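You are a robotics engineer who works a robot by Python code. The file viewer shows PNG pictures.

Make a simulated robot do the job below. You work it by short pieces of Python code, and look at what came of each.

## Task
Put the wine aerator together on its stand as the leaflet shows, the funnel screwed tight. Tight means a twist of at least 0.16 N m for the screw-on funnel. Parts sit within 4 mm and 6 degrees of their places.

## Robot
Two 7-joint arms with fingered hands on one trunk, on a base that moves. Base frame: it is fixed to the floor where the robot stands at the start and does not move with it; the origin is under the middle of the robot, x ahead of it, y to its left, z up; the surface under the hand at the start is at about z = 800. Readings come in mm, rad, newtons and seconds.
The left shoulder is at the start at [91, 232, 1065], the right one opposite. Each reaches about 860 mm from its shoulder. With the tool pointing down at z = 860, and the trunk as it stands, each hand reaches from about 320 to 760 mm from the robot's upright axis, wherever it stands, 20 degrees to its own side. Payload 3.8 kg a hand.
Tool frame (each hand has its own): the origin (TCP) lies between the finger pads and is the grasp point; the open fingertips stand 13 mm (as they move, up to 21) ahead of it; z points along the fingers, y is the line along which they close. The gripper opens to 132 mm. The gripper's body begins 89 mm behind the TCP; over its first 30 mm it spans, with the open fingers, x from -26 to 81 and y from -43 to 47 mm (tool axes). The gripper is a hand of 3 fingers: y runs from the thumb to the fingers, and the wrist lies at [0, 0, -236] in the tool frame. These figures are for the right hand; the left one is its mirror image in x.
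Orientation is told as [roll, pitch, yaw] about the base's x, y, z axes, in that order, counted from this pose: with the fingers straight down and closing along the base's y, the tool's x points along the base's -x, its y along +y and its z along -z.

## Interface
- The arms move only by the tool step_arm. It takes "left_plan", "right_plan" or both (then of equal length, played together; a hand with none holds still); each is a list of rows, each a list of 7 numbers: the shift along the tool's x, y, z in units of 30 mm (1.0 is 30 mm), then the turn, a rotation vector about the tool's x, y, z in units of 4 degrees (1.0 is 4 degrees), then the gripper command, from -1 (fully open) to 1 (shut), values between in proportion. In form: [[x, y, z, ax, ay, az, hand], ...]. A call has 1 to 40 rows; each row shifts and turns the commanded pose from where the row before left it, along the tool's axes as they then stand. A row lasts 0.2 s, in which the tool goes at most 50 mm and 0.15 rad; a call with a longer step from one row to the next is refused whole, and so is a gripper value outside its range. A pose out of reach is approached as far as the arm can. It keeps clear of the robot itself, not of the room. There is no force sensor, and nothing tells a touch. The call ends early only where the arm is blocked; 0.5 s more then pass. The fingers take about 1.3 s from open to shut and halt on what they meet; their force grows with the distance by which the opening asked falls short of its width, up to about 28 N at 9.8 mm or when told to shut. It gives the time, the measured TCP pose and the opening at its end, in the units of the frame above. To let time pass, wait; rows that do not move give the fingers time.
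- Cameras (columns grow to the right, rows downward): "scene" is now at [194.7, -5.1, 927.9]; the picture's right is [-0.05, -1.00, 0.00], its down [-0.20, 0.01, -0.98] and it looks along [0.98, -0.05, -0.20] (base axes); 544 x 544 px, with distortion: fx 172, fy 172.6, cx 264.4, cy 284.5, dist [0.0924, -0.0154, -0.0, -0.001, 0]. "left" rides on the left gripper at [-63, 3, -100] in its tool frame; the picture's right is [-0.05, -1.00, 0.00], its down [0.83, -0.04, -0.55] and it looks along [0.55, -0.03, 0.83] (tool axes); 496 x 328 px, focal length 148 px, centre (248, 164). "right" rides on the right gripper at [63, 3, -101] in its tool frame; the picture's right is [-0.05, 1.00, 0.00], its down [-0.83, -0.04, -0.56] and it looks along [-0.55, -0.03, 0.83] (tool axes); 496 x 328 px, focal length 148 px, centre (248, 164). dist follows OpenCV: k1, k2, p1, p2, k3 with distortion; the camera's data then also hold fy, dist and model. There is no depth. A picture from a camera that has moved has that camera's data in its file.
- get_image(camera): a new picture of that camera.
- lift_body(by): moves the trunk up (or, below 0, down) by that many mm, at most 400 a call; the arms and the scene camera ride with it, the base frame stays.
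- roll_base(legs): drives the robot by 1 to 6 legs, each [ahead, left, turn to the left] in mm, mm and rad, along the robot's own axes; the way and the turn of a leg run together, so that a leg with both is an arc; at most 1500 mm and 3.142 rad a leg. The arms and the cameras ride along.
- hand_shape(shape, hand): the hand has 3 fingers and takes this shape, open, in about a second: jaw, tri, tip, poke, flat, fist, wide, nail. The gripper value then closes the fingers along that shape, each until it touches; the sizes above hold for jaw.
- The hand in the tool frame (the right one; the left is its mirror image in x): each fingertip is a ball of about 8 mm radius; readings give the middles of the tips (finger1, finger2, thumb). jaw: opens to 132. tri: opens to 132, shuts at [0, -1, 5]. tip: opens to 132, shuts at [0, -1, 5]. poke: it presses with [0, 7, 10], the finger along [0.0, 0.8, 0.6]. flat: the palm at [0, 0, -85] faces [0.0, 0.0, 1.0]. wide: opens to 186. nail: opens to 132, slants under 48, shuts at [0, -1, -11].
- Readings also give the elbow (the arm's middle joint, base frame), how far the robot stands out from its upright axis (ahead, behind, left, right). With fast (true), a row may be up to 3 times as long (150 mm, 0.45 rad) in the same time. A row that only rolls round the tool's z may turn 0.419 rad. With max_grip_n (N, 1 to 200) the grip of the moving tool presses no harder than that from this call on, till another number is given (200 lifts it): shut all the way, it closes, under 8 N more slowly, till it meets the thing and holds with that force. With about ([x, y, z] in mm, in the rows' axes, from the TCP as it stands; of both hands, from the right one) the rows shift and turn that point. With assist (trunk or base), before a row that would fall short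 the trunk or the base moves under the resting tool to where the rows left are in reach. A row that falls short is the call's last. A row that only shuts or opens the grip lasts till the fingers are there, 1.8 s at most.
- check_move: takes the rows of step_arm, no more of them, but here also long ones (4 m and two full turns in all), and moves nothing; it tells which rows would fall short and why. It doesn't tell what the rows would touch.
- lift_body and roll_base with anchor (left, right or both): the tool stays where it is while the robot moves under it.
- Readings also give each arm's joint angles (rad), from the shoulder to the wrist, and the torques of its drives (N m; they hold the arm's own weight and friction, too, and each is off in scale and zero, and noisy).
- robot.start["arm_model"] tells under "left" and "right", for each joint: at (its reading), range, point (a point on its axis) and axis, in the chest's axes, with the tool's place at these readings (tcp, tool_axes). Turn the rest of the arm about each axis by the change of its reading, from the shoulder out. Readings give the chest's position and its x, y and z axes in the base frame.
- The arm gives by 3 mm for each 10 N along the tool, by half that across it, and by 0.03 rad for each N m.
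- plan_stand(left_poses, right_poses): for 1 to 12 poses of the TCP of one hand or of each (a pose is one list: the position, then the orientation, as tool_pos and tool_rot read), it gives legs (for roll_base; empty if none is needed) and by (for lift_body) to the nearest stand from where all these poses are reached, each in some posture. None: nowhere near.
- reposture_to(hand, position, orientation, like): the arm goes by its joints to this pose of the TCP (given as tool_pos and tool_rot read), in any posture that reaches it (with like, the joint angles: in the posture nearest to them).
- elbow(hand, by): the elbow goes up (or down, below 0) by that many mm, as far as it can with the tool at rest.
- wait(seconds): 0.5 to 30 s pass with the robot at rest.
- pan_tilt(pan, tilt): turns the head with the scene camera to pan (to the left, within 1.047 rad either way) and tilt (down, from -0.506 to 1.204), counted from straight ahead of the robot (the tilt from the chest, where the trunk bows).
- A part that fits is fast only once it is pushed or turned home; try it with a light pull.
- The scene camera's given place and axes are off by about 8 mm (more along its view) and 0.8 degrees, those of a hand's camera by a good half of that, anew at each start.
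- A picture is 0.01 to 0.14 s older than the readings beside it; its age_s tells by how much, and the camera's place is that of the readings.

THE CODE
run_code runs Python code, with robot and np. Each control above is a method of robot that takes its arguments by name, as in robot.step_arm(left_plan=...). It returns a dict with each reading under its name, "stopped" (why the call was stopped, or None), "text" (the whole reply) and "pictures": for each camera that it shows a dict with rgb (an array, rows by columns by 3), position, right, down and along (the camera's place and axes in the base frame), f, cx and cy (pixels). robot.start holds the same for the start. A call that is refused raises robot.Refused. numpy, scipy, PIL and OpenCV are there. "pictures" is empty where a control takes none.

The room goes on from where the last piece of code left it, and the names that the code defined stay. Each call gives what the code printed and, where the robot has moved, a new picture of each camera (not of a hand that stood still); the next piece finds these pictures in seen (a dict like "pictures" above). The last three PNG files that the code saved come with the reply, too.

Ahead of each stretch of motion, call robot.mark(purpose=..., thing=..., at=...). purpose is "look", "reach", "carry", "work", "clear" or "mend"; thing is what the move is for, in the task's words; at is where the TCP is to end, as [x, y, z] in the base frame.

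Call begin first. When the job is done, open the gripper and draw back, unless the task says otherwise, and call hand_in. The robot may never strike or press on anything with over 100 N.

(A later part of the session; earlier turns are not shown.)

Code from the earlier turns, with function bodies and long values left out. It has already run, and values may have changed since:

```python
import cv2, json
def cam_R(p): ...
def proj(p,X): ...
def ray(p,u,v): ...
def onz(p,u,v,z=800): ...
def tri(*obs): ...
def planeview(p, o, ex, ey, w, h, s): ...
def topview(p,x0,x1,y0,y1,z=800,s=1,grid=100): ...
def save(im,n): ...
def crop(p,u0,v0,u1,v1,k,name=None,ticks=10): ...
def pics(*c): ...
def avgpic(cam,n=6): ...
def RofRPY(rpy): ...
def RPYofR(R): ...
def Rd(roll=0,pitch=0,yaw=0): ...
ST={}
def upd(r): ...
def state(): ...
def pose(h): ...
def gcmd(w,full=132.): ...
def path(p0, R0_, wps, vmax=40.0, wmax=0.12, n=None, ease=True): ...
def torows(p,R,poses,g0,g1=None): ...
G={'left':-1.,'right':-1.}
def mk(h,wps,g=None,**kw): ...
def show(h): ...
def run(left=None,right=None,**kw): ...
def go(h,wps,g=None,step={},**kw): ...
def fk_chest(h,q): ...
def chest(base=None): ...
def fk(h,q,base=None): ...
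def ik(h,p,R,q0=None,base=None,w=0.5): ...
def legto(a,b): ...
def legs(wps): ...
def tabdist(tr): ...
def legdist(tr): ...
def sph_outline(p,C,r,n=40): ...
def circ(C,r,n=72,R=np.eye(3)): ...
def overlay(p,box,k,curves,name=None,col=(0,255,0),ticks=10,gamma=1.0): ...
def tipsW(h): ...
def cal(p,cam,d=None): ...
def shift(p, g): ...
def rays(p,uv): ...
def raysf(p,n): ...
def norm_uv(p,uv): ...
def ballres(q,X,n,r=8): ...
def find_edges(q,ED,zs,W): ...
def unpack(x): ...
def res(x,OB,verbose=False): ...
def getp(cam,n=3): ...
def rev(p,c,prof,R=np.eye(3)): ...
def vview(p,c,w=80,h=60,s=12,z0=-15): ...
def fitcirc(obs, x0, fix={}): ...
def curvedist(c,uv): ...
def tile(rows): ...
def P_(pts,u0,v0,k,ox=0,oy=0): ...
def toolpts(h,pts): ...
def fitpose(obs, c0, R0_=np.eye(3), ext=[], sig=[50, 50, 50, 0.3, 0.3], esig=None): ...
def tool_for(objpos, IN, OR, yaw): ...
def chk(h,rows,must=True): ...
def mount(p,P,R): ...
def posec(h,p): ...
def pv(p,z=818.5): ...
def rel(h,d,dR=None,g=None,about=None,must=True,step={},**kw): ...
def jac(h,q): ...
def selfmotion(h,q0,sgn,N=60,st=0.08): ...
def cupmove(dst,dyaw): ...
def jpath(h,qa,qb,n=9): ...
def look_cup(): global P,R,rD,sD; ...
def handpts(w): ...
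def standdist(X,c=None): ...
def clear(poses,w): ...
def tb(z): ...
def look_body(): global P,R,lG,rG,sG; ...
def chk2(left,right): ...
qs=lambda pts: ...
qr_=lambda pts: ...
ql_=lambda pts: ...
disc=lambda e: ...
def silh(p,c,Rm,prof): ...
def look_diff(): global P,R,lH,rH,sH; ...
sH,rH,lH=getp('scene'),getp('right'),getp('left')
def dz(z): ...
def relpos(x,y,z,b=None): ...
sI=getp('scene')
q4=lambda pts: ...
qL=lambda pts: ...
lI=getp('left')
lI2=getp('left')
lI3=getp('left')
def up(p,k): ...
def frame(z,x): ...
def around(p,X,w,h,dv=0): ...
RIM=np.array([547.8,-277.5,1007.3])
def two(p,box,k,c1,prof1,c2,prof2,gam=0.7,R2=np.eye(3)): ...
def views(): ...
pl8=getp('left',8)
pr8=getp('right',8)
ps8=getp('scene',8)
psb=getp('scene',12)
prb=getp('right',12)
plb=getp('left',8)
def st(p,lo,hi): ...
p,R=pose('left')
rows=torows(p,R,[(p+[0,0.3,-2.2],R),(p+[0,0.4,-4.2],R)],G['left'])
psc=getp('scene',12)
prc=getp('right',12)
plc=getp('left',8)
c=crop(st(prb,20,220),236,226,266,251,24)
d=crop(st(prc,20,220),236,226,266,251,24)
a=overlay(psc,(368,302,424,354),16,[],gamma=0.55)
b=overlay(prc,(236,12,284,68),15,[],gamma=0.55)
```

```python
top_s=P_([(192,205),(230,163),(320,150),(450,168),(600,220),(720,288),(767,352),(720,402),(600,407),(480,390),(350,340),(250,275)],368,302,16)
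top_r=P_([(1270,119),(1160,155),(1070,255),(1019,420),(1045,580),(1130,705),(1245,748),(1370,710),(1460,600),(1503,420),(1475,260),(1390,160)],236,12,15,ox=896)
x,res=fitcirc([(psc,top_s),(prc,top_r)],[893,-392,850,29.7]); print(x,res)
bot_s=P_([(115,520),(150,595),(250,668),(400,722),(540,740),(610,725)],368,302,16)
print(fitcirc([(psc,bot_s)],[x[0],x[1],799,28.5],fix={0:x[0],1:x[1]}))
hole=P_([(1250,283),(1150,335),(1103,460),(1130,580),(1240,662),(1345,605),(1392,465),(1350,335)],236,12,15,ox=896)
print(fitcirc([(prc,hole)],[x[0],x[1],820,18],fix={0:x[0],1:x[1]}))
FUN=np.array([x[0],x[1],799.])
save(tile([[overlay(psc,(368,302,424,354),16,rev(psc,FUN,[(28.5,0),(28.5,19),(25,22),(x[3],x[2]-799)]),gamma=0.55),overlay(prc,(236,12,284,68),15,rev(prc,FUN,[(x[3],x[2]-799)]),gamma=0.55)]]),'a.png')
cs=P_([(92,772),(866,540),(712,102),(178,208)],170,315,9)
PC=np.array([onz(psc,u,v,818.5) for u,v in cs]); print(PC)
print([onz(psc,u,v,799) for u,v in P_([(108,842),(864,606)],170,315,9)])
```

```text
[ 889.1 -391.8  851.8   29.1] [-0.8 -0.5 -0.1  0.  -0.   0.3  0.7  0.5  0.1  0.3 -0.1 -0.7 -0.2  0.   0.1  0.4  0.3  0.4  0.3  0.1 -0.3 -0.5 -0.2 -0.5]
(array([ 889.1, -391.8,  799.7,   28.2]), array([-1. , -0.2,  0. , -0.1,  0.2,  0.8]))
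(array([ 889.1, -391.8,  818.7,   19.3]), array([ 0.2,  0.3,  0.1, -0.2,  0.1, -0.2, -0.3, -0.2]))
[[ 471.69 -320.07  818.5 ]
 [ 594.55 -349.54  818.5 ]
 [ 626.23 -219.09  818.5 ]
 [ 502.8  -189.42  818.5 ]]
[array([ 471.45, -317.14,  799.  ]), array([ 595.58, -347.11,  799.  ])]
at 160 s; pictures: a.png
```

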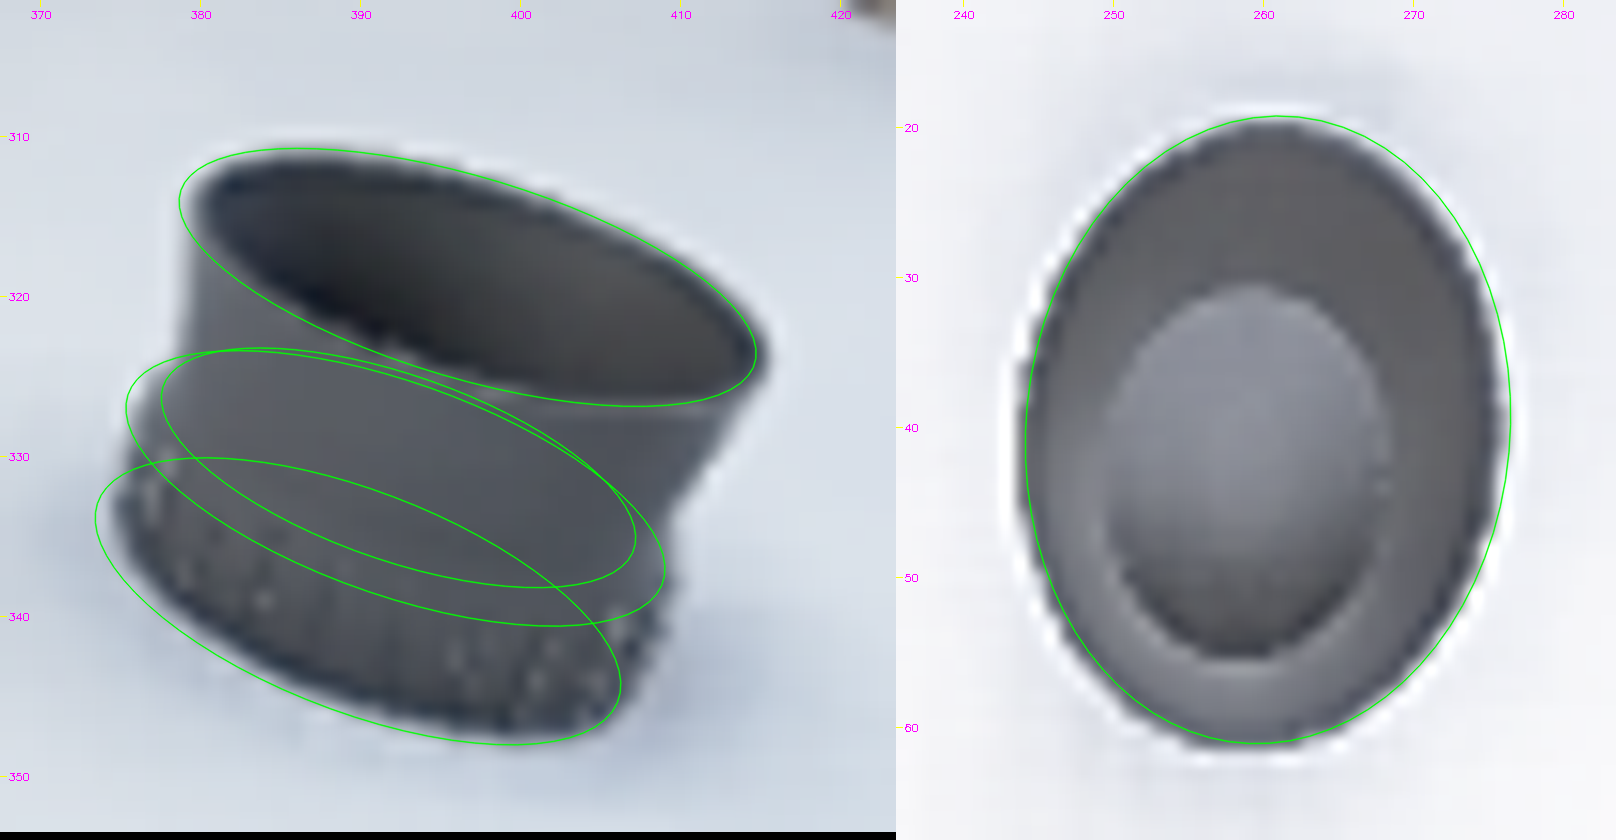

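```python
FUN=np.array([889.4,-391.8,799.5])
def lean(az,th):
    a=np.radians(az+180); t=np.radians(th)
    return frame([np.sin(t)*np.cos(a),np.sin(t)*np.sin(a),-np.cos(t)],[np.cos(t)*np.cos(a),np.cos(t)*np.sin(a),np.sin(t)])
print(lean(150,0).round(2),Rd(0,0,150).round(2))
RL=lean(188,35)
p,R=pose('left')
g56=gcmd(58)
ro=[[0,0,0,0,0,0,g56]]*3
poses=path(p,R,[(p+[0,0,30],R),([480,-288,1046],lean(165,12)),([420,-297,965],RL)],vmax=26,wmax=0.1)
rl=torows(p,R,poses,g56)
n=len(rl)
for k in range(n):
    if poses[k][0][0]<480: rl[k][6]=g56+(gcmd(12)-g56)*min(1,(480-poses[k][0][0])/55)
rowsL=ro+rl
print([ (q.round().tolist()) for q,Q in poses]); print(clear(poses,58))
rowsR=mk('right',[([875,-384,990],Rd(0,0,245)),(FUN+[0,0,85],Rd(0,0,297))],g=gcmd(82),wmax=0.135)
print(len(rowsL),len(rowsR))
for P_t,Rm in [([420,-297,965],RL),([499,-300,826],RL)]:
    q,e=ik('left',np.array(P_t,float),Rm); print(q,e,fk('left',q)[2][3].round())
q0=np.array(ST['right_joint angles']); q0[6]-=2.2
q,e=ik('right',FUN+[0,0,18],Rd(0,0,297),q0); print(q,e)
q0[6]=-2.8; q,e=ik('right',RIM+[0,0,30],Rd(0,0,55),q0); print(q,e)
chk2(rowsL,rowsR)
```

```text
[[ 0.87 -0.5   0.  ]
 [-0.5  -0.87 -0.  ]
 [ 0.    0.   -1.  ]] [[ 0.87 -0.5   0.  ]
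 [-0.5  -0.87  0.  ]
 [ 0.    0.   -1.  ]]
[[547.0, -278.0, 1033.0], [547.0, -278.0, 1050.0], [538.0, -279.0, 1050.0], [517.0, -282.0, 1049.0], [494.0, -286.0, 1048.0], [477.0, -288.0, 1045.0], [464.0, -290.0, 1040.0], [453.0, -292.0, 1031.0], [442.0, -294.0, 1018.0], [433.0, -295.0, 1002.0], [425.0, -296.0, 984.0], [421.0, -297.0, 971.0], [420.0, -297.0, 965.0]]
[42, 59, 59, 57, 58, 60, 61, 62, 64, 68, 71, 73, 74]
16 19
[ 1.73  1.   -1.64  2.   -1.35  0.63  1.33] 0.0034097660175775512 [  25. -425. 1256.]
[ 1.36  0.64 -1.51  1.75 -1.82  0.67  1.51] 0.004343307875504549 [  91. -397. 1112.]
[ 0.93  1.77 -1.41  2.03 -1.64  0.9  -1.48] 0.0016914500055149157
[ 1.65  0.97 -1.17  1.85 -1.4   1.65 -2.82] 0.0009937383315667366
every row is in reach
at 160 s; pictures: scene
```

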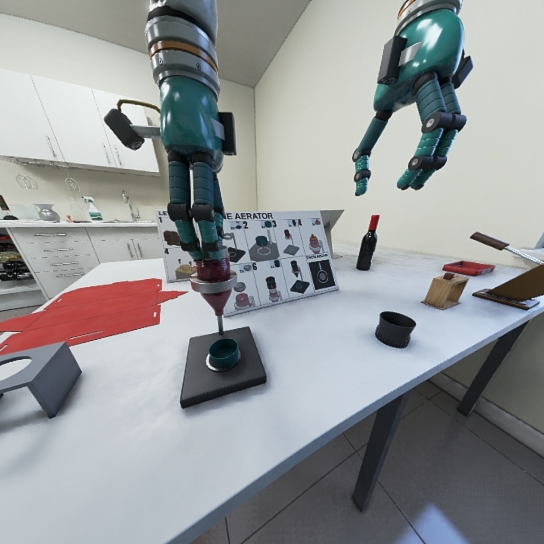

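```python
robot.mark(purpose='clear',thing='sieve',at=[420,-297,965])
r=run(left=[[0,0,0,0,0,0,g56]])
assert ST['left_gripper_width']>50
rowsL=rl
rowsR=mk('right',[([875,-384,990],Rd(0,0,245)),(FUN+[0,0,85],Rd(0,0,297))],g=gcmd(82),wmax=0.135)
chk2(rowsL,rowsR)
robot.mark(purpose='reach',thing='funnel',at=[889.4,-391.8,818.])
r=run(left=rowsL,right=rowsR)
ps=getp('scene',8); pr=getp('right',6); pl=getp('left',6)
FP=[(28.3,0),(28.3,19),(29.1,52.3)]
a=overlay(ps,around(ps,RIM,30,36,8),11,rev(ps,RIM,[(23.5,0),(20.5,12)]),gamma=0.7)
b=overlay(pl,around(pl,RIM,30,36,-8),11,rev(pl,RIM,[(23.5,0),(20.5,12)]),gamma=0.7)
c=overlay(pr,around(pr,FUN+[0,0,30],50,60),6,rev(pr,FUN,FP),gamma=0.6)
save(tile([[a,b,c]]),'a.png')
```

```text
left [546.9, -277.5, 1020.4] [ -0.1  -0.1 149.8] w 57.0 tips [[-11.3, 36.0, 4.4], [12.3, 36.9, 5.7], [0.4, -38.1, 5.3]] 
 q [2.068, 0.271, -1.583, 1.23, -1.143, 1.382, 0.745] tq [16.35, 8.25, 4.22, -3.45, -0.09, 0.18, 0.14] elbow [273.6, -392.7, 1301.5]
stopped None [] t 161.7
every row is in reach
left [420.4, -296.3, 963.7] [   0.2   35.3 -171.7] w 11.3 tips [[-11.4, 14.3, 5.5], [11.9, 12.8, 4.6], [-0.4, -15.1, 4.1]] 
 q [1.726, 1.002, -1.634, 1.995, -1.347, 0.627, 1.326] tq [14.64, 4.65, 5.15, -1.84, 0.01, -0.35, 0.14] elbow [26.8, -423.2, 1255.0]
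right [889.6, -393.7, 882.1] [ -0.1  -0.2 -62.7] w 80.7 tips [[11.7, 49.5, 4.5], [-11.9, 49.5, 4.9], [-0.7, -50.6, 4.5]] 
 q [0.99, 1.897, -1.314, 2.103, -1.51, 1.028, -1.543] tq [6.83, 9.53, 6.1, -0.9, 0.11, -0.03, -0.02] elbow [985.7, -631.1, 1273.2]
stopped None [] t 165.9
at 166 s; pictures: scene, right, left, a.png
```

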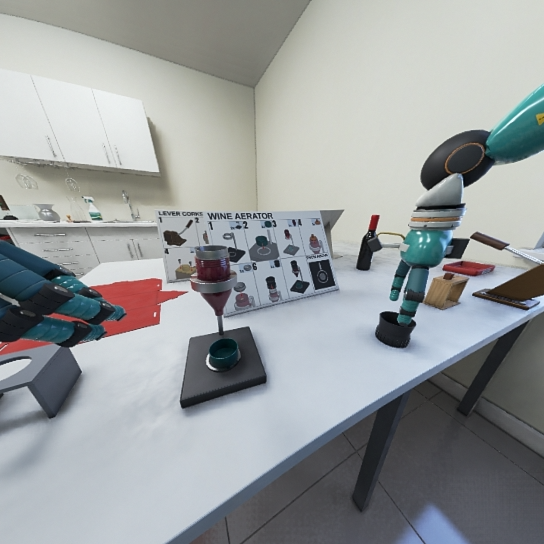

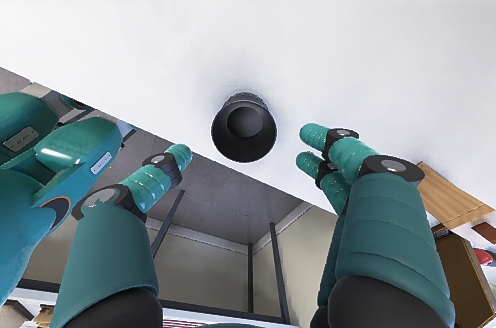

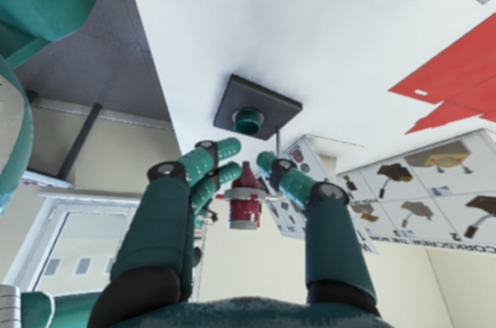

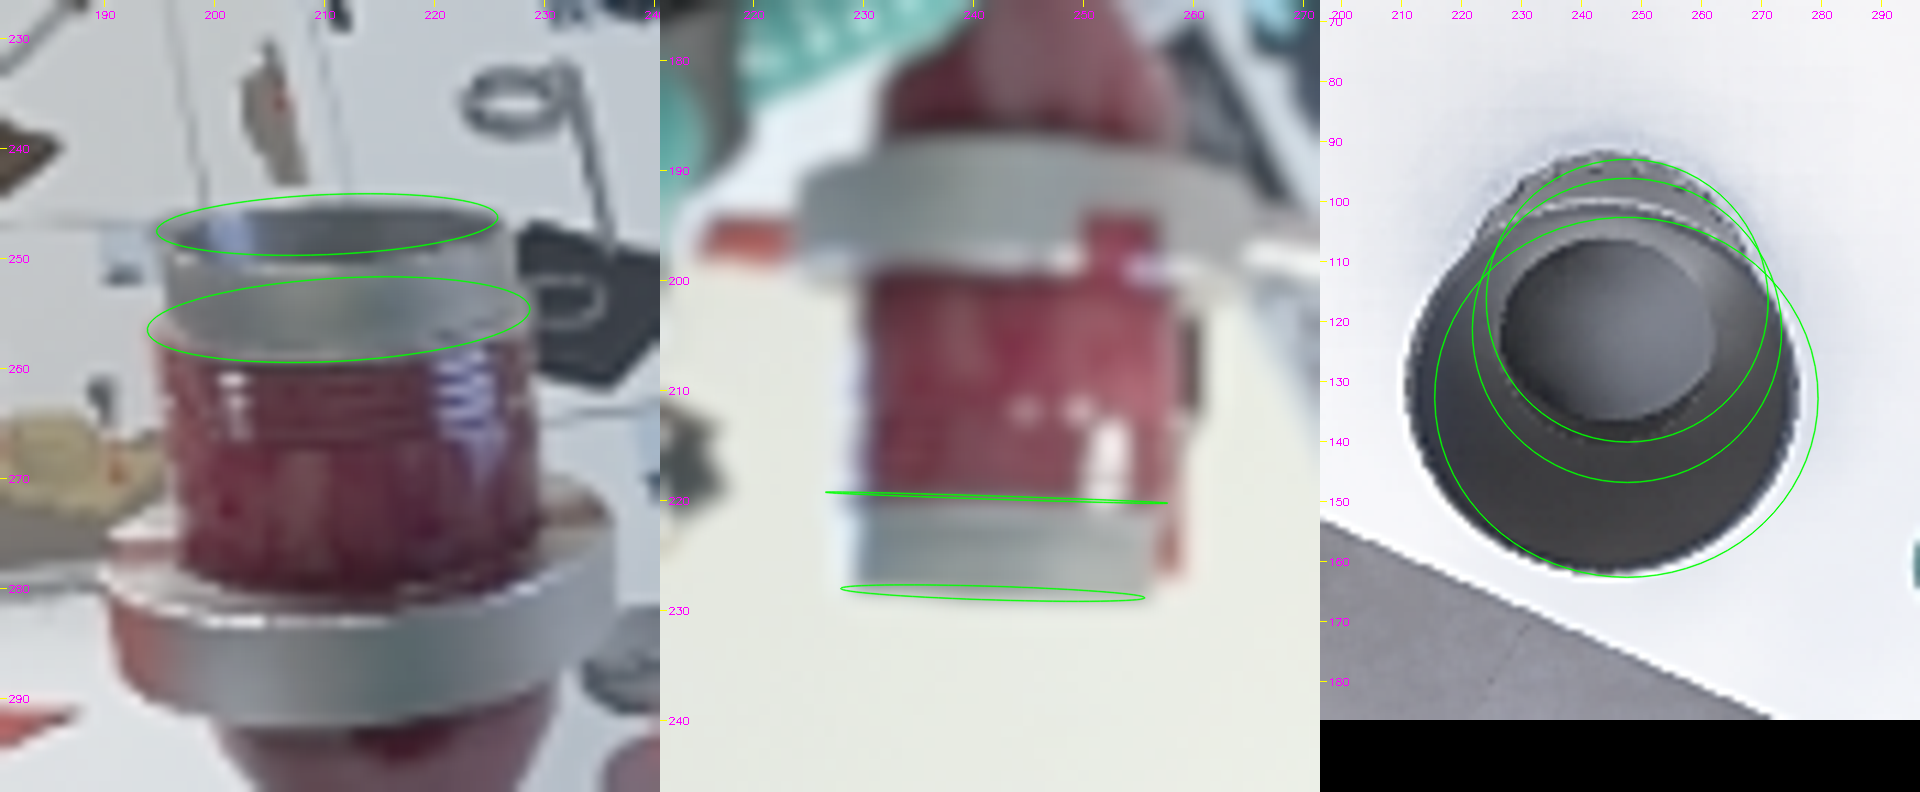

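```python
def edgepts(p,c,r,angs,span=5,sign=1):
    # radial search of strongest brightness step round a projected circle
    from scipy.ndimage import map_coordinates
    g=p['rgb'].astype(float).mean(2); out=[]
    for a in np.radians(angs):
        d=np.array([np.cos(a),np.sin(a),0]); rs=np.linspace(r-span,r+span,81)
        uv=proj(p,np.array(c)+rs[:,None]*d); val=map_coordinates(g,[uv[:,1],uv[:,0]],order=1)
        gr=np.convolve(sign*np.gradient(val),np.ones(7)/7,'same'); i=np.argmax(gr[5:-5])+5; out.append(uv[i])
    return np.array(out)
pc,Rc=posec('right',pr); p,R=pose('right'); print(pc,p)
c0=FUN+[0,0,52.3]+Rc@[0,-3.7,0]
az=np.degrees(np.arctan2(Rc[1,0],Rc[0,0]))
e_top=edgepts(pr,c0,29.5,az+np.arange(65,296,10),span=4)
e_bot=edgepts(pr,c0-[0,0,52.3],28.3,az+np.arange(-50,51,10),span=4)
for zt in [850,851.8,853]:
    x,res=fitcirc([(pr,e_top)],[c0[0],c0[1],zt,29.3],fix={2:zt}); print(x,np.abs(res).max(),(Rc.T@(x[:3]-pc)).round(1))
    xb,res=fitcirc([(pr,e_bot)],[x[0],x[1],799,28.3],fix={0:x[0],1:x[1]}); print('   ',xb,np.abs(res).max())
x,res=fitcirc([(pr,e_top),(psc,top_s)],[c0[0],c0[1],851.8,29.3]); print(x,res)
im=overlay(pr,(200,84,290,172),10,rev(pr,[x[0],x[1],799.5],[(28.3,0),(x[3],x[2]-799.5)]),gamma=0.5)
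for u,v in np.vstack([e_top,e_bot]): cv2.circle(im,(int((u-200+.5)*10),int((v-84+.5)*10)),2,(255,0,0),-1)
save(im,'a.png')
```

```text
[ 887.71 -393.59  882.38] [ 889.6 -393.7  882.1]
[ 886.  -393.   850.    30.1] 0.4 [ 1.4 -1.3 32.4]
    [ 886.  -393.   797.3   28.8] 0.8
[ 885.8 -392.3  851.8   29.7] 0.4 [ 2.1 -1.2 30.6]
    [ 885.8 -392.3  799.9   28.4] 0.9
[ 885.6 -391.8  853.    29.4] 0.4 [ 2.7 -1.1 29.4]
    [ 885.6 -391.8  801.6   28.1] 0.9
[ 885.8 -392.2  853.    29.2] [ 0.5  0.6 -0.1  0.1 -0.   0.1 -0.  -0.2 -0.4 -0.5 -0.3 -0.1  0.1 -0.1 -0.2 -0.5  0.  -0.1  0.1  0.1 -0.3  0.4 -0.   0.5 -1.5 -0.7 -0.1  0.1  0.1  0.5  1.
  0.5 -0.   0.1 -0.4 -1.1]
at 166 s; pictures: a.png
```

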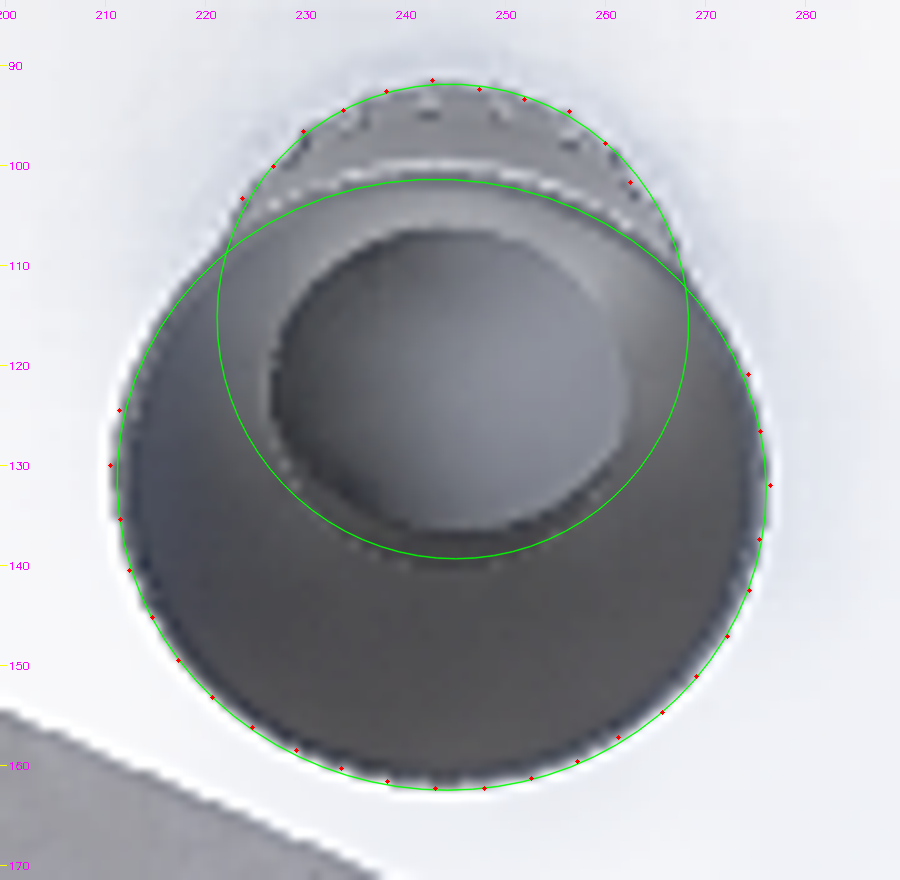

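```python
p,R=pose('right')
d=Rc@np.array([1.9,-1.9,64.3]); print(d)
Rv=Rd(0,0,np.degrees(ST['right_tool_rot'][2]))
tp=p+d
rows=mk('right',[(p+[d[0],d[1],-25],Rv),(tp,Rv)],g=gcmd(74),vmax=20)
chk('right',rows)
robot.mark(purpose='reach',thing='funnel',at=[float(v) for v in tp])
r=run(right=rows)
pr=getp('right',6); pc,Rc=posec('right',pr); print(pc)
c0=pc+Rc@[0,0.7,-33.8]
im=overlay(pr,(165,105,335,290),5,rev(pr,c0,[(29.6,0),(28.3,-52.2)]),gamma=0.5)
ps=getp('scene',4)
save(tile([[im,overlay(ps,(362,280,442,360),10,[],gamma=0.6)]]),'a.png')
```

```text
[ -2.32   0.65 -64.31]
every row is in reach
right [886.4, -389.4, 819.5] [  0.1   0.3 -62.9] w 74.3 tips [[11.8, 44.3, 4.4], [-11.6, 44.7, 4.8], [-0.5, -46.0, 4.1]] 
 q [0.986, 1.777, -1.463, 2.037, -1.642, 0.892, -1.477] tq [6.45, 10.55, 5.8, 0.23, -0.09, -0.14, 0.0] elbow [990.1, -603.8, 1242.0]
stopped None [] t 167.3
[ 885.76 -390.91  818.21]
at 167 s; pictures: scene, right, a.png
```

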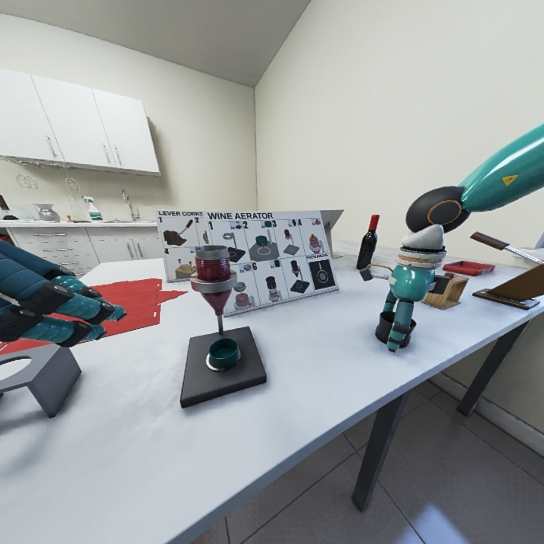

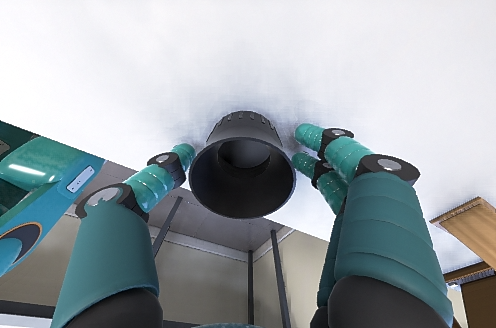

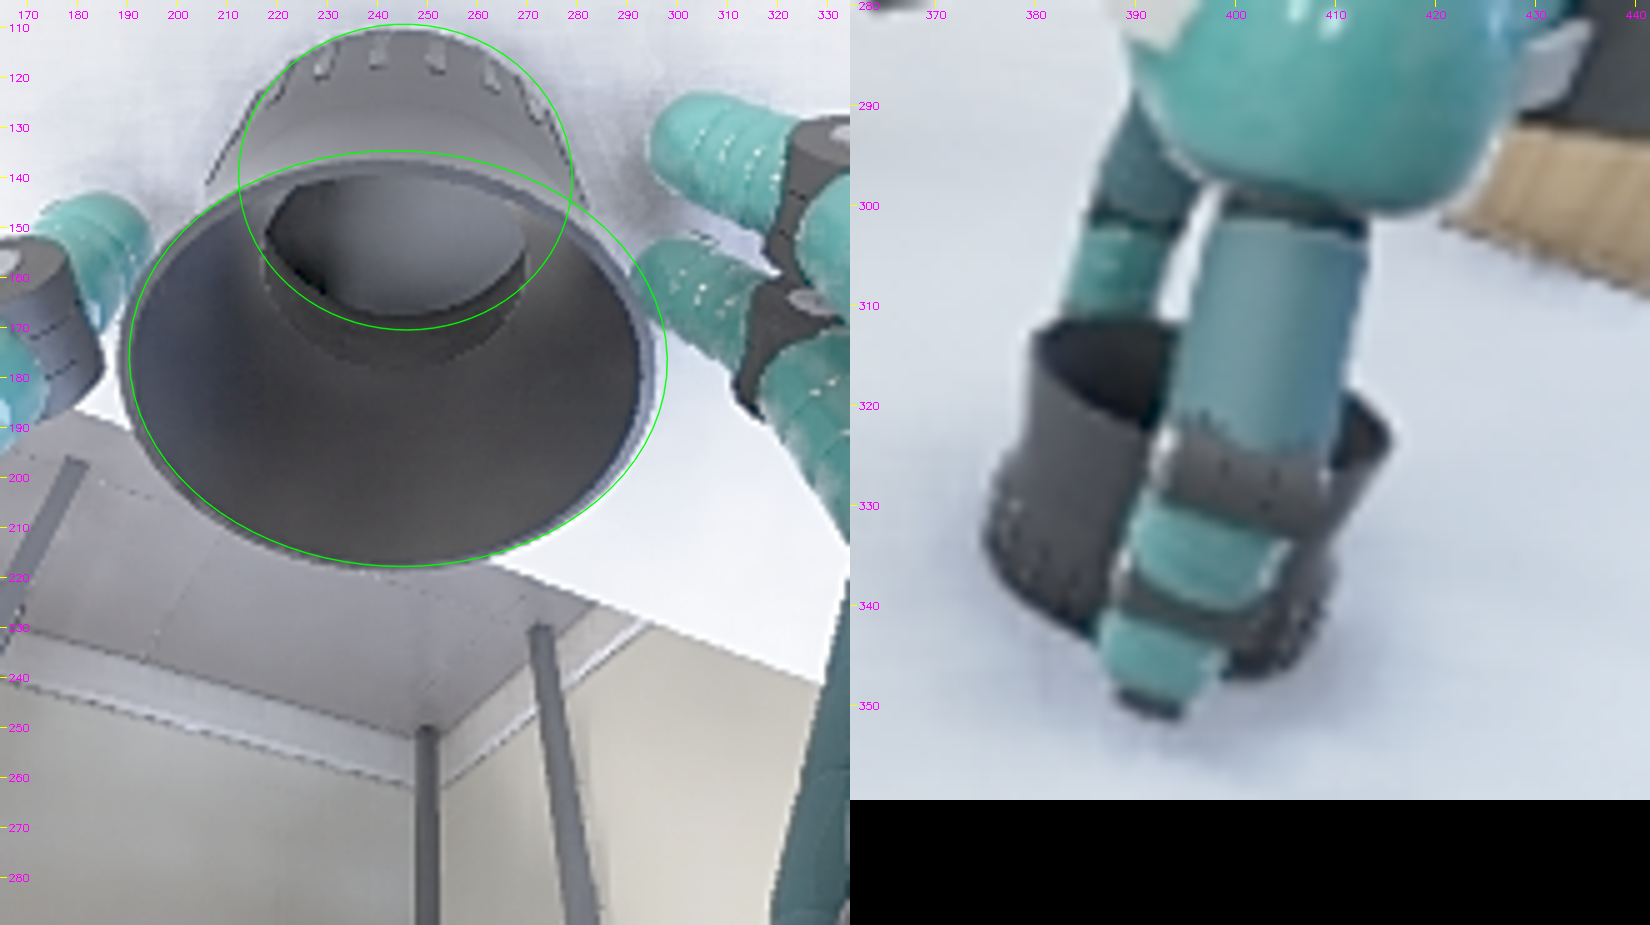

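```python
robot.mark(purpose='reach',thing='funnel',at=[886.,-390.5,818.5])
r=run(right=[[0,0,0,0,0,0,1.0]],max_grip_n=8)
w=ST['right_gripper_width']; assert 45<w<60
pr=getp('right',6); pc,Rc=posec('right',pr)
def fitfun(pr,guess=(0,0.5,-33.8)):
    pc,Rc=posec('right',pr)
    # work in the tool frame
    q=dict(pr,position=Rc.T@(pr['position']-pc),right=Rc.T@pr['right'],down=Rc.T@pr['down'],along=Rc.T@pr['along'])
    c=np.array(guess,float)
    e1=edgepts(q,c,29.6,np.r_[100:261:8],span=2.5)
    x,res=fitcirc([(q,e1)],[c[0],c[1],c[2],29.6],fix={3:29.6})
    return q,x,res,e1
q,x,res,e1=fitfun(pr); print(x,res)
im=overlay(q,(165,105,335,240),7,rev(q,x[:3],[(29.6,0),(28.3,52.2)]),gamma=0.5)
for u,v in e1: cv2.circle(im,(int((u-165+.5)*7),int((v-105+.5)*7)),2,(255,0,0),-1)
save(im,'a.png'); qF0=q
```

```text
right [886.8, -389.4, 820.0] [  0.1   0.3 -62.9] w 50.6 tips [[11.8, 32.9, 5.2], [-11.9, 32.6, 5.4], [0.6, -33.8, 3.8]] 
 q [0.984, 1.778, -1.463, 2.037, -1.642, 0.892, -1.475] tq [6.81, 9.73, 5.47, -0.1, -0.03, -0.15, -0.03] elbow [988.6, -601.5, 1243.7]
stopped None [] t 168.8
[ -2.1   0.2 -33.5  29.6] [ 1.2 -0.8 -0.6 -0.2 -0.  -0.1  0.1 -0.3  0.   0.1  0.7  0.6 -0.5 -0.1 -0.   0.1 -0.1  0.2 -0.  -0.1 -0.2]
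at 169 s; pictures: scene, right, a.png
```

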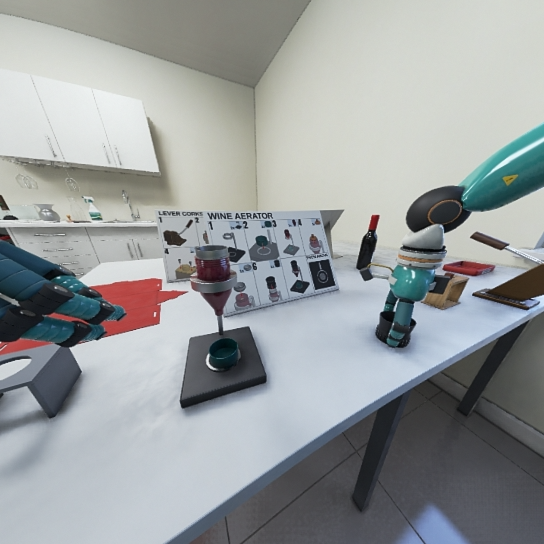

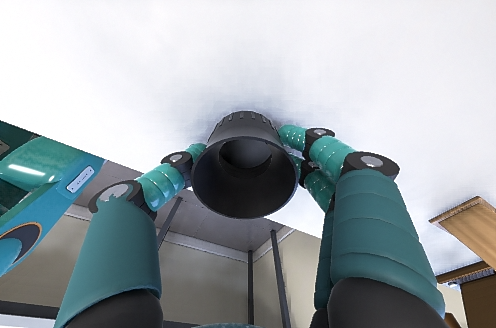

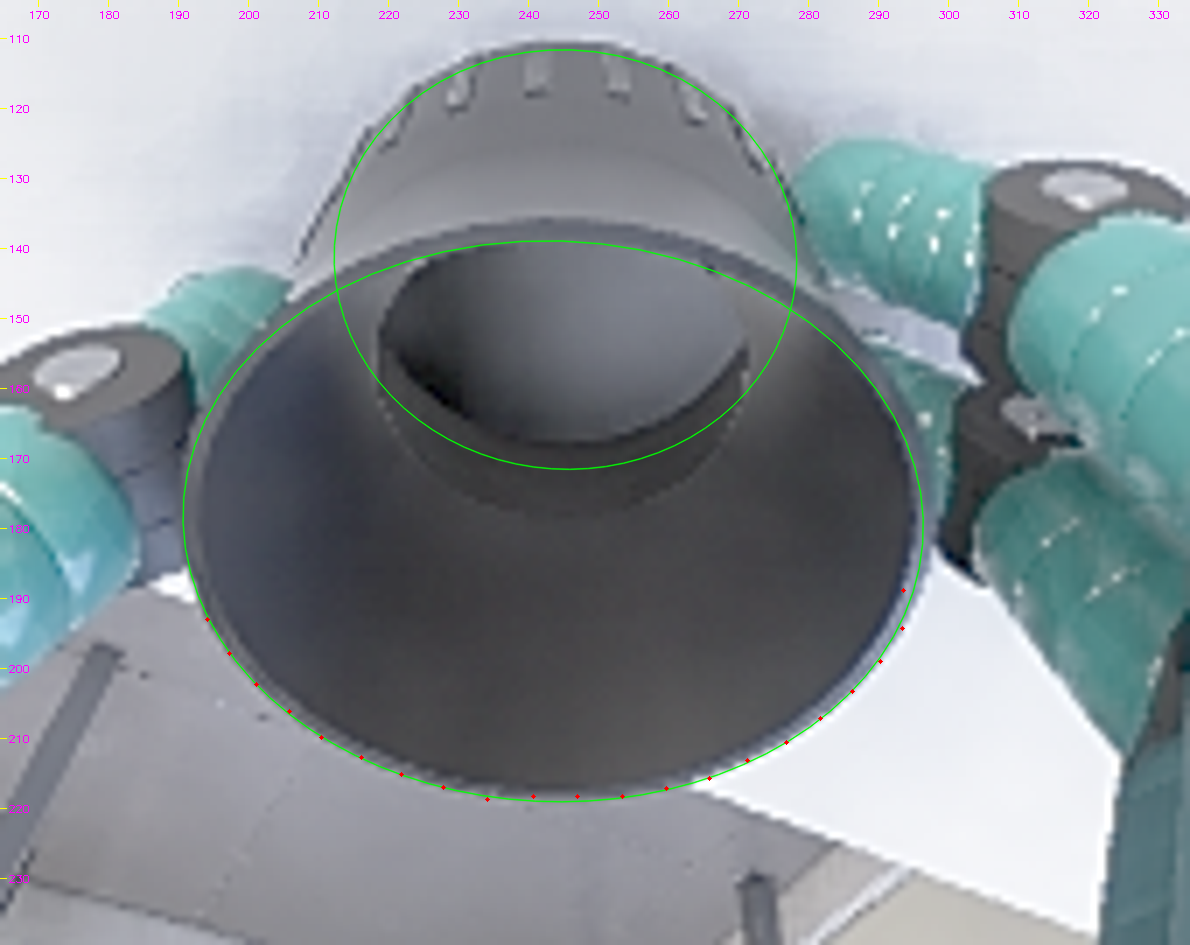

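```python
p,R=pose('right')
tp=np.array([547.8,-277.5,1046.])
wps=[(p+[-3,1,50],Rd(0,0,305)),([740,-345,1010],Rd(0,0,355)),([620,-298,1068],Rd(0,0,395)),([556,-280,1062],Rd(0,0,412)),(tp,Rd(0,0,415))]
poses=path(p,R,wps,vmax=36,wmax=0.125)
print(np.array([q for q,Q in poses]).round())
rows=torows(p,R,poses,G['right']); chk('right',rows)
robot.mark(purpose='carry',thing='funnel',at=[547.8,-277.5,1026.])
r=run(right=rows)
ps=getp('scene',8); pr=getp('right',6); pl=getp('left',8)
def fv(gam=0.6):
    a=overlay(ps,(176,196,246,286),10,[],gamma=gam)
    b=overlay(pl,(208,190,278,280),10,[],gamma=gam)
    c=overlay(pr,(185,85,305,235),5,[],gamma=0.5)
    save(tile([[a,b,c]]),'a.png')
fv()
```

```text
[[ 886. -389.  835.]
 [ 884. -389.  864.]
 [ 879. -387.  890.]
 [ 865. -383.  915.]
 [ 845. -377.  937.]
 [ 822. -370.  957.]
 [ 796. -363.  975.]
 [ 771. -355.  991.]
 [ 747. -347. 1006.]
 [ 726. -340. 1019.]
 [ 706. -332. 1033.]
 [ 686. -324. 1046.]
 [ 665. -315. 1057.]
 [ 643. -306. 1065.]
 [ 620. -298. 1068.]
 [ 593. -290. 1067.]
 [ 566. -283. 1064.]
 [ 552. -279. 1057.]
 [ 548. -278. 1046.]]
every row is in reach
right [549.8, -278.6, 1046.3] [-0.2  0.1 54.8] w 50.1 tips [[11.8, 32.9, 5.2], [-11.9, 32.6, 5.4], [0.6, -33.8, 3.8]] 
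 q [1.628, 0.963, -1.119, 1.843, -1.407, 1.702, -2.81] tq [15.04, 5.06, 6.96, -0.37, 0.0, -0.17, 0.03] elbow [825.0, -387.4, 1238.3]
stopped None [] t 173.1
at 173 s; pictures: scene, right, a.png
```

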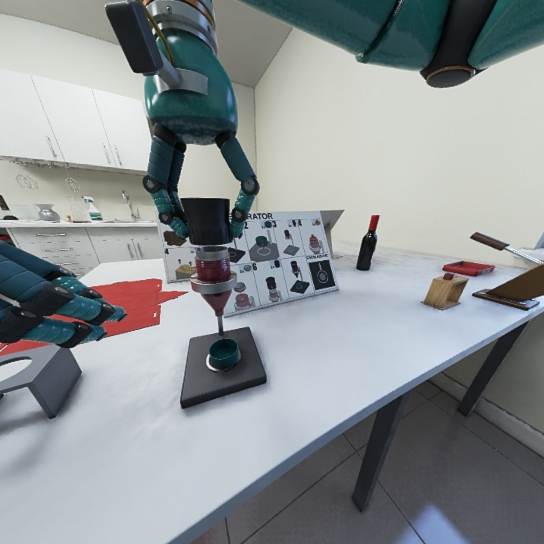

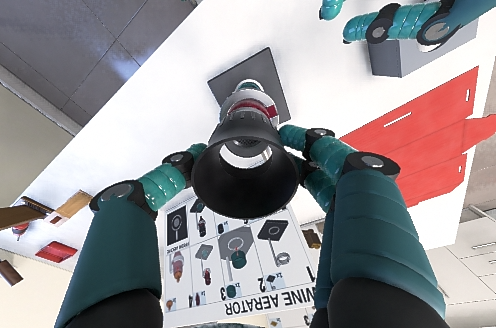

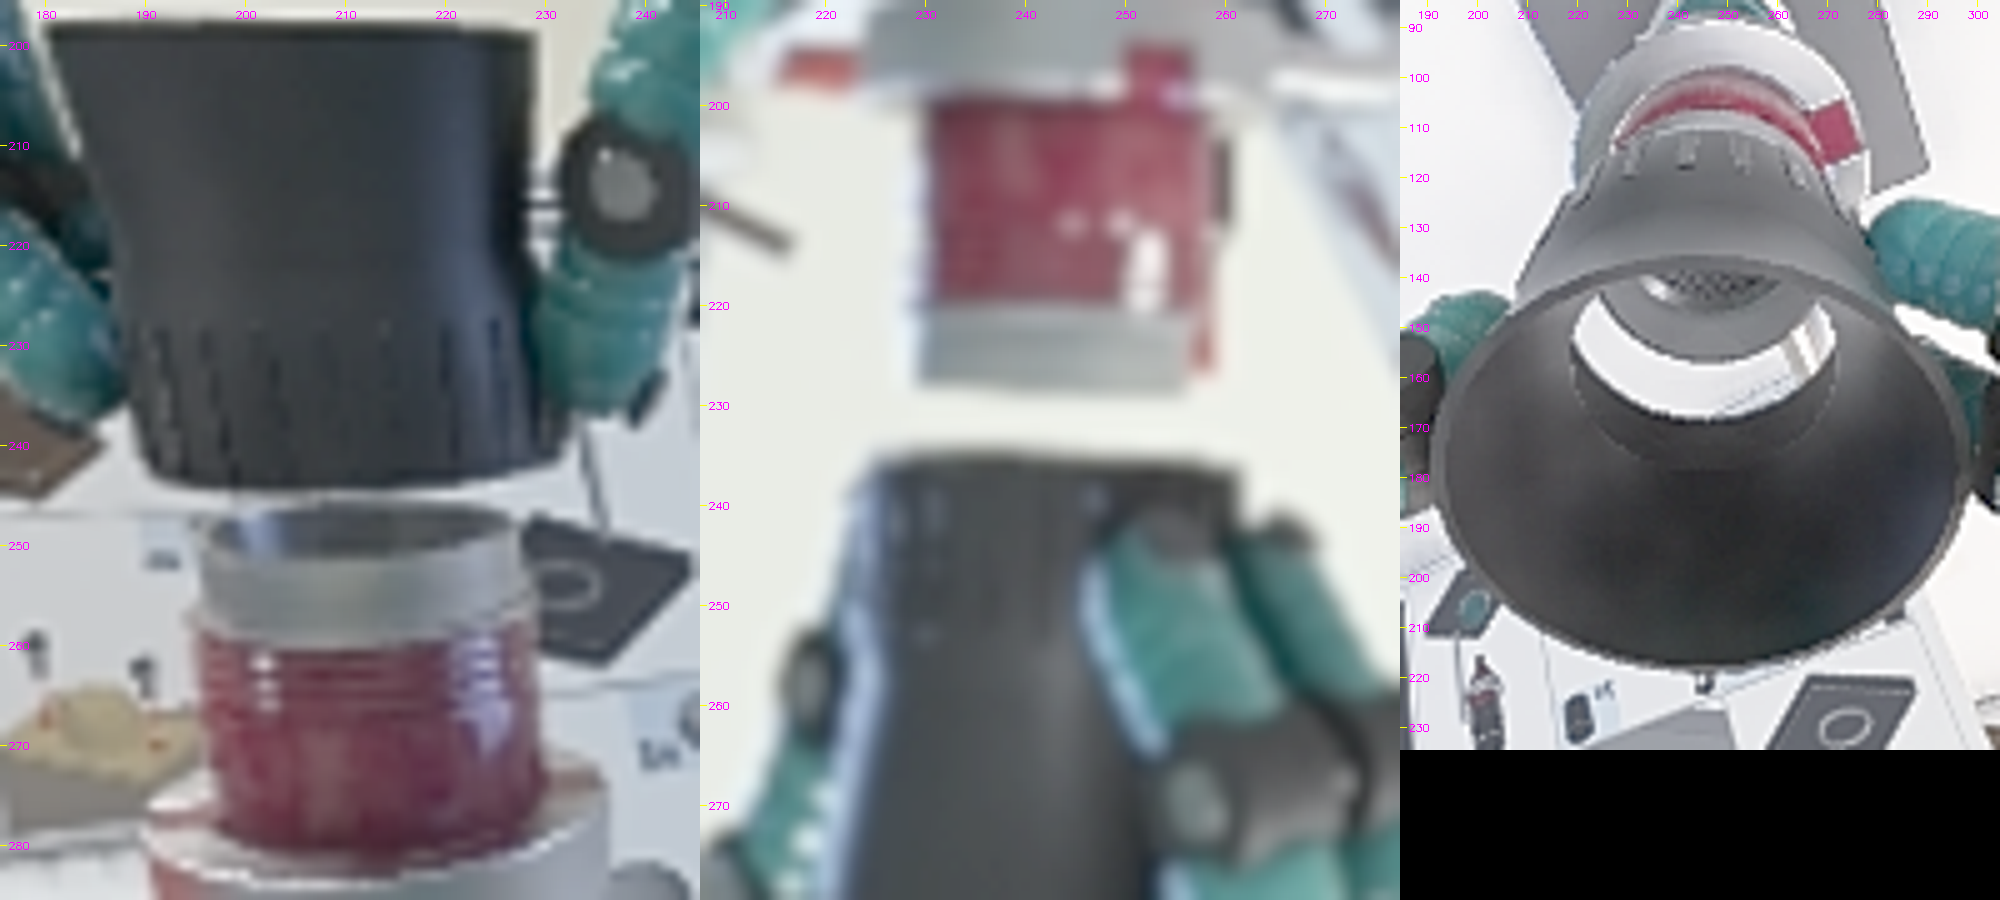

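```python
FP=[(28.3,0),(29.6,52.2)]
def fov(F0,R2=np.eye(3),dl=np.zeros(3),ds=np.zeros(3)):
    a=two(ps,(174,192,244,286),11,RIM+ds,[(23.5,0),(20.5,11.5),(33.5,-29.3)],F0+ds,FP,gam=0.6,R2=R2)
    b=two(pl,(208,186,278,290),10,RIM+dl,[(23.5,0),(20.5,11.5),(33.5,-29.3)],F0+dl,FP,gam=0.7,R2=R2)
    save(tile([[a,b]]),'a.png')
fov(np.array([547.8,-277.5,1027.5]))
pc,Rc=posec('right',pr); print(pc)
save(two(pr,(185,80,305,230),8,RIM,[(23.5,0),(20.5,11.5),(33.5,-29.3)],pc+Rc@[0,0.5,18.7],FP,gam=0.55),'b.png')
```

```text
[ 549.25 -279.68 1045.25]
at 173 s; pictures: a.png, b.png
```

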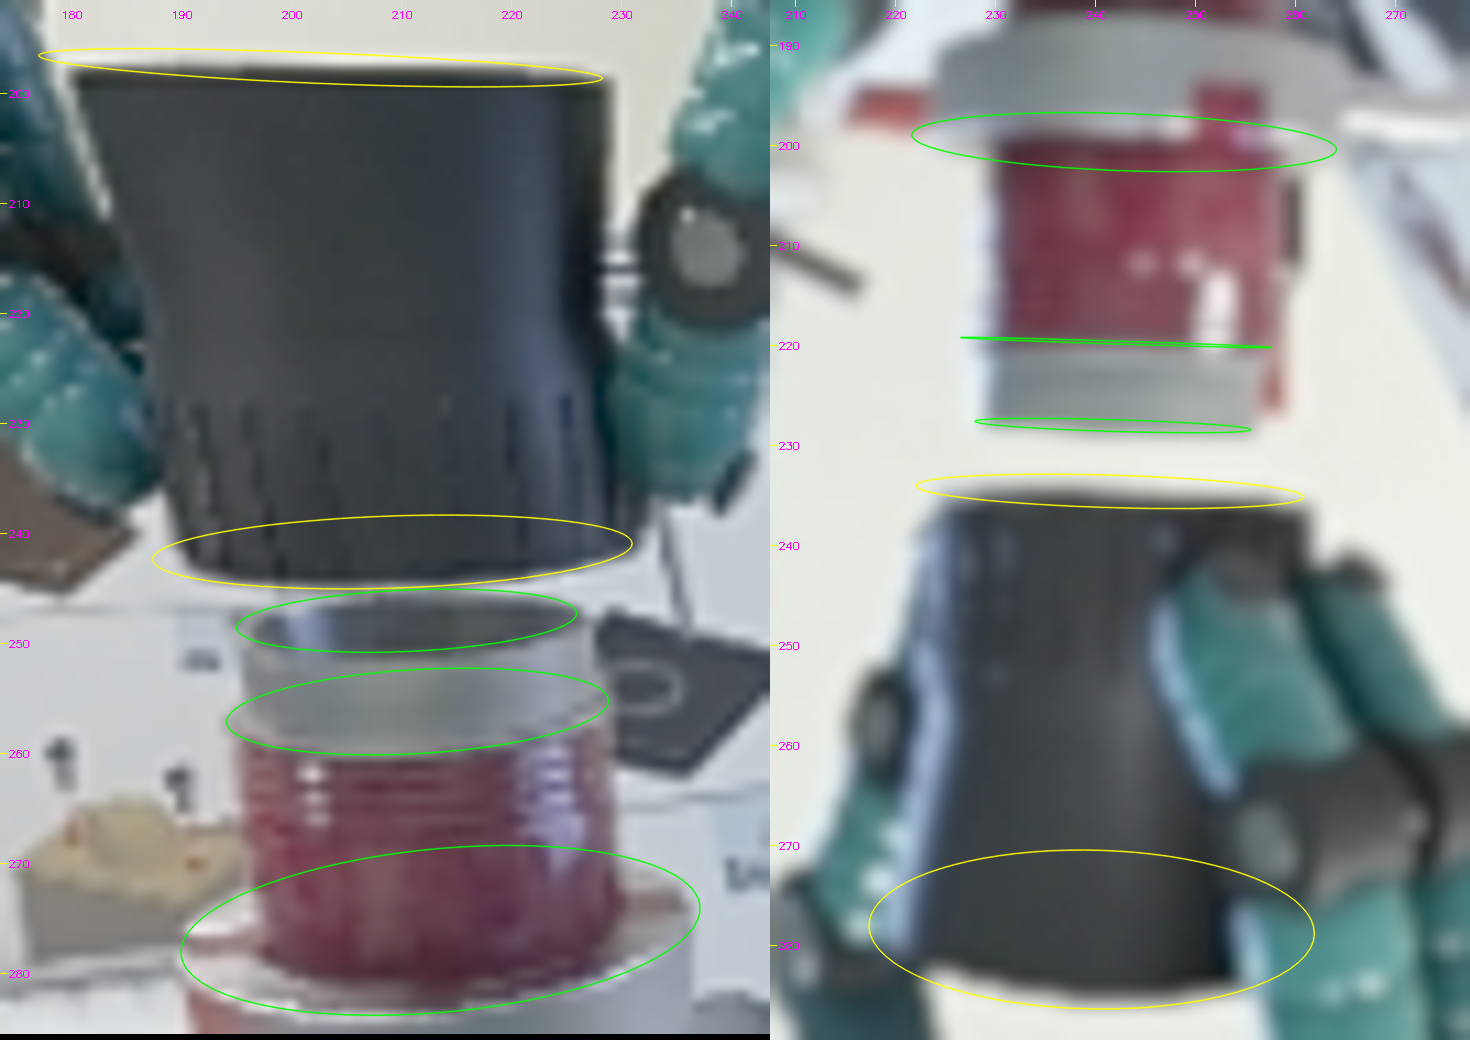

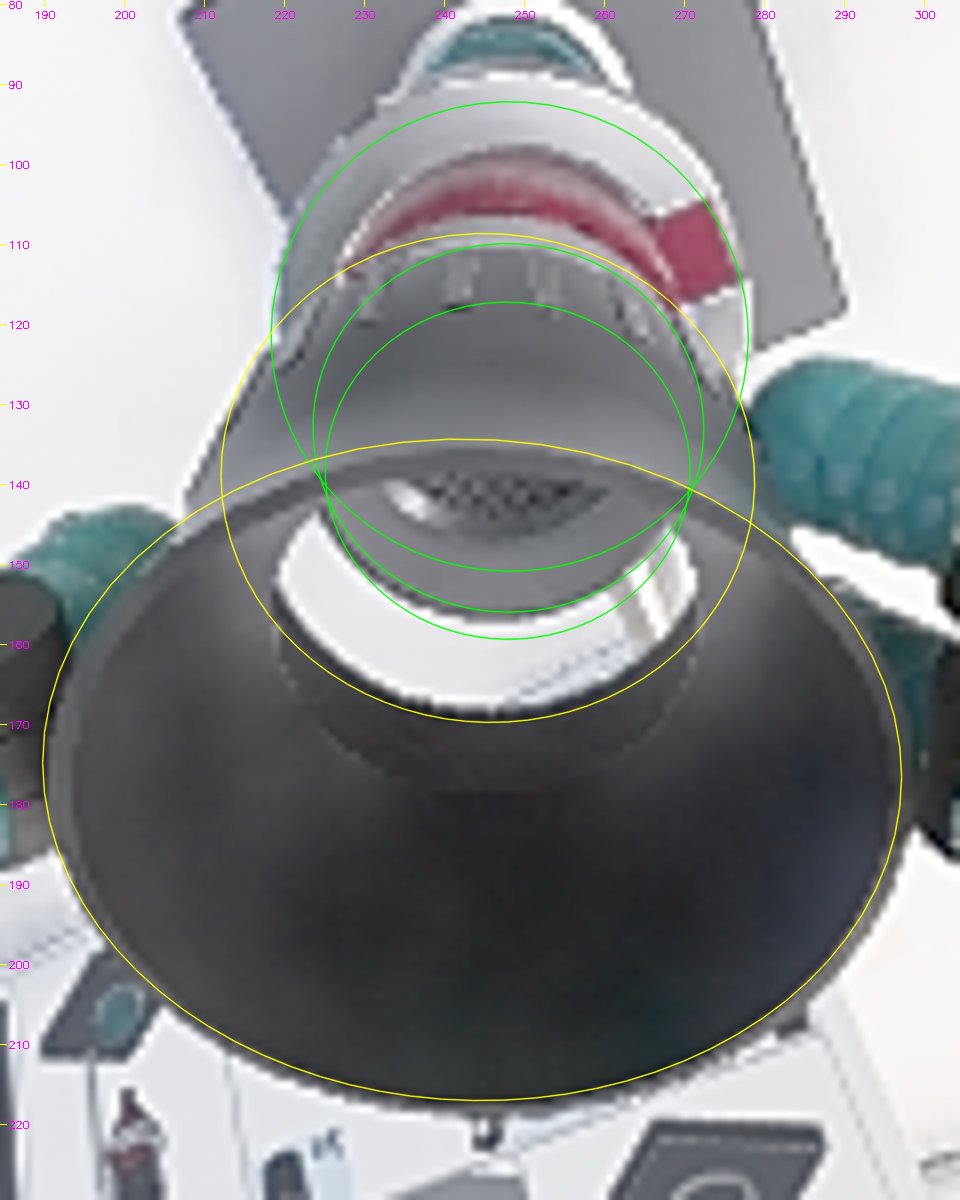

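```python
p,R=pose('right')
rows=torows(p,R,[(p+[-0.9,0.2,-4],R),(p+[-1.4,0.3,-11],R),(p+[-1.4,0.3,-17],R),(p+[-1.4,0.3,-19.7],R)],G['right'])
chk('right',rows); r=run(right=rows)
ps=getp('scene',8); pr=getp('right',6); pl=getp('left',8)
def fov(F0,R2=np.eye(3),dl=np.array([0,1.2,0]),ds=np.array([0.5,0,0])):
    bs=(178,206,244,290); bl=(212,186,274,276)
    a=two(ps,bs,9,RIM+ds,[(23.5,0),(33.5,-29.3)],F0+ds,FP,gam=0.6,R2=R2)
    b=two(pl,bl,9,RIM+dl,[(23.5,0),(33.5,-29.3)],F0+dl,FP,gam=0.7,R2=R2)
    save(tile([[a,b],[overlay(ps,bs,9,[],gamma=0.6),overlay(pl,bl,9,[],gamma=0.7)]]),'a.png')
fov(np.array([547.8,-277.5,1008.8]))
save(overlay(pr,(185,80,305,230),7,[],gamma=0.55),'b.png')
```

```text
every row is in reach
right [546.1, -278.3, 1027.8] [-0.1  0.1 54.7] w 50.1 tips [[11.8, 32.9, 5.2], [-11.9, 32.6, 5.4], [0.6, -33.8, 3.8]] 
 q [1.614, 0.956, -1.155, 1.855, -1.433, 1.658, -2.801] tq [13.78, 4.71, 5.94, -0.64, -0.03, -0.16, -0.04] elbow [823.9, -387.5, 1234.1]
stopped None [] t 174.2
at 174 s; pictures: scene, right, a.png, b.png
```

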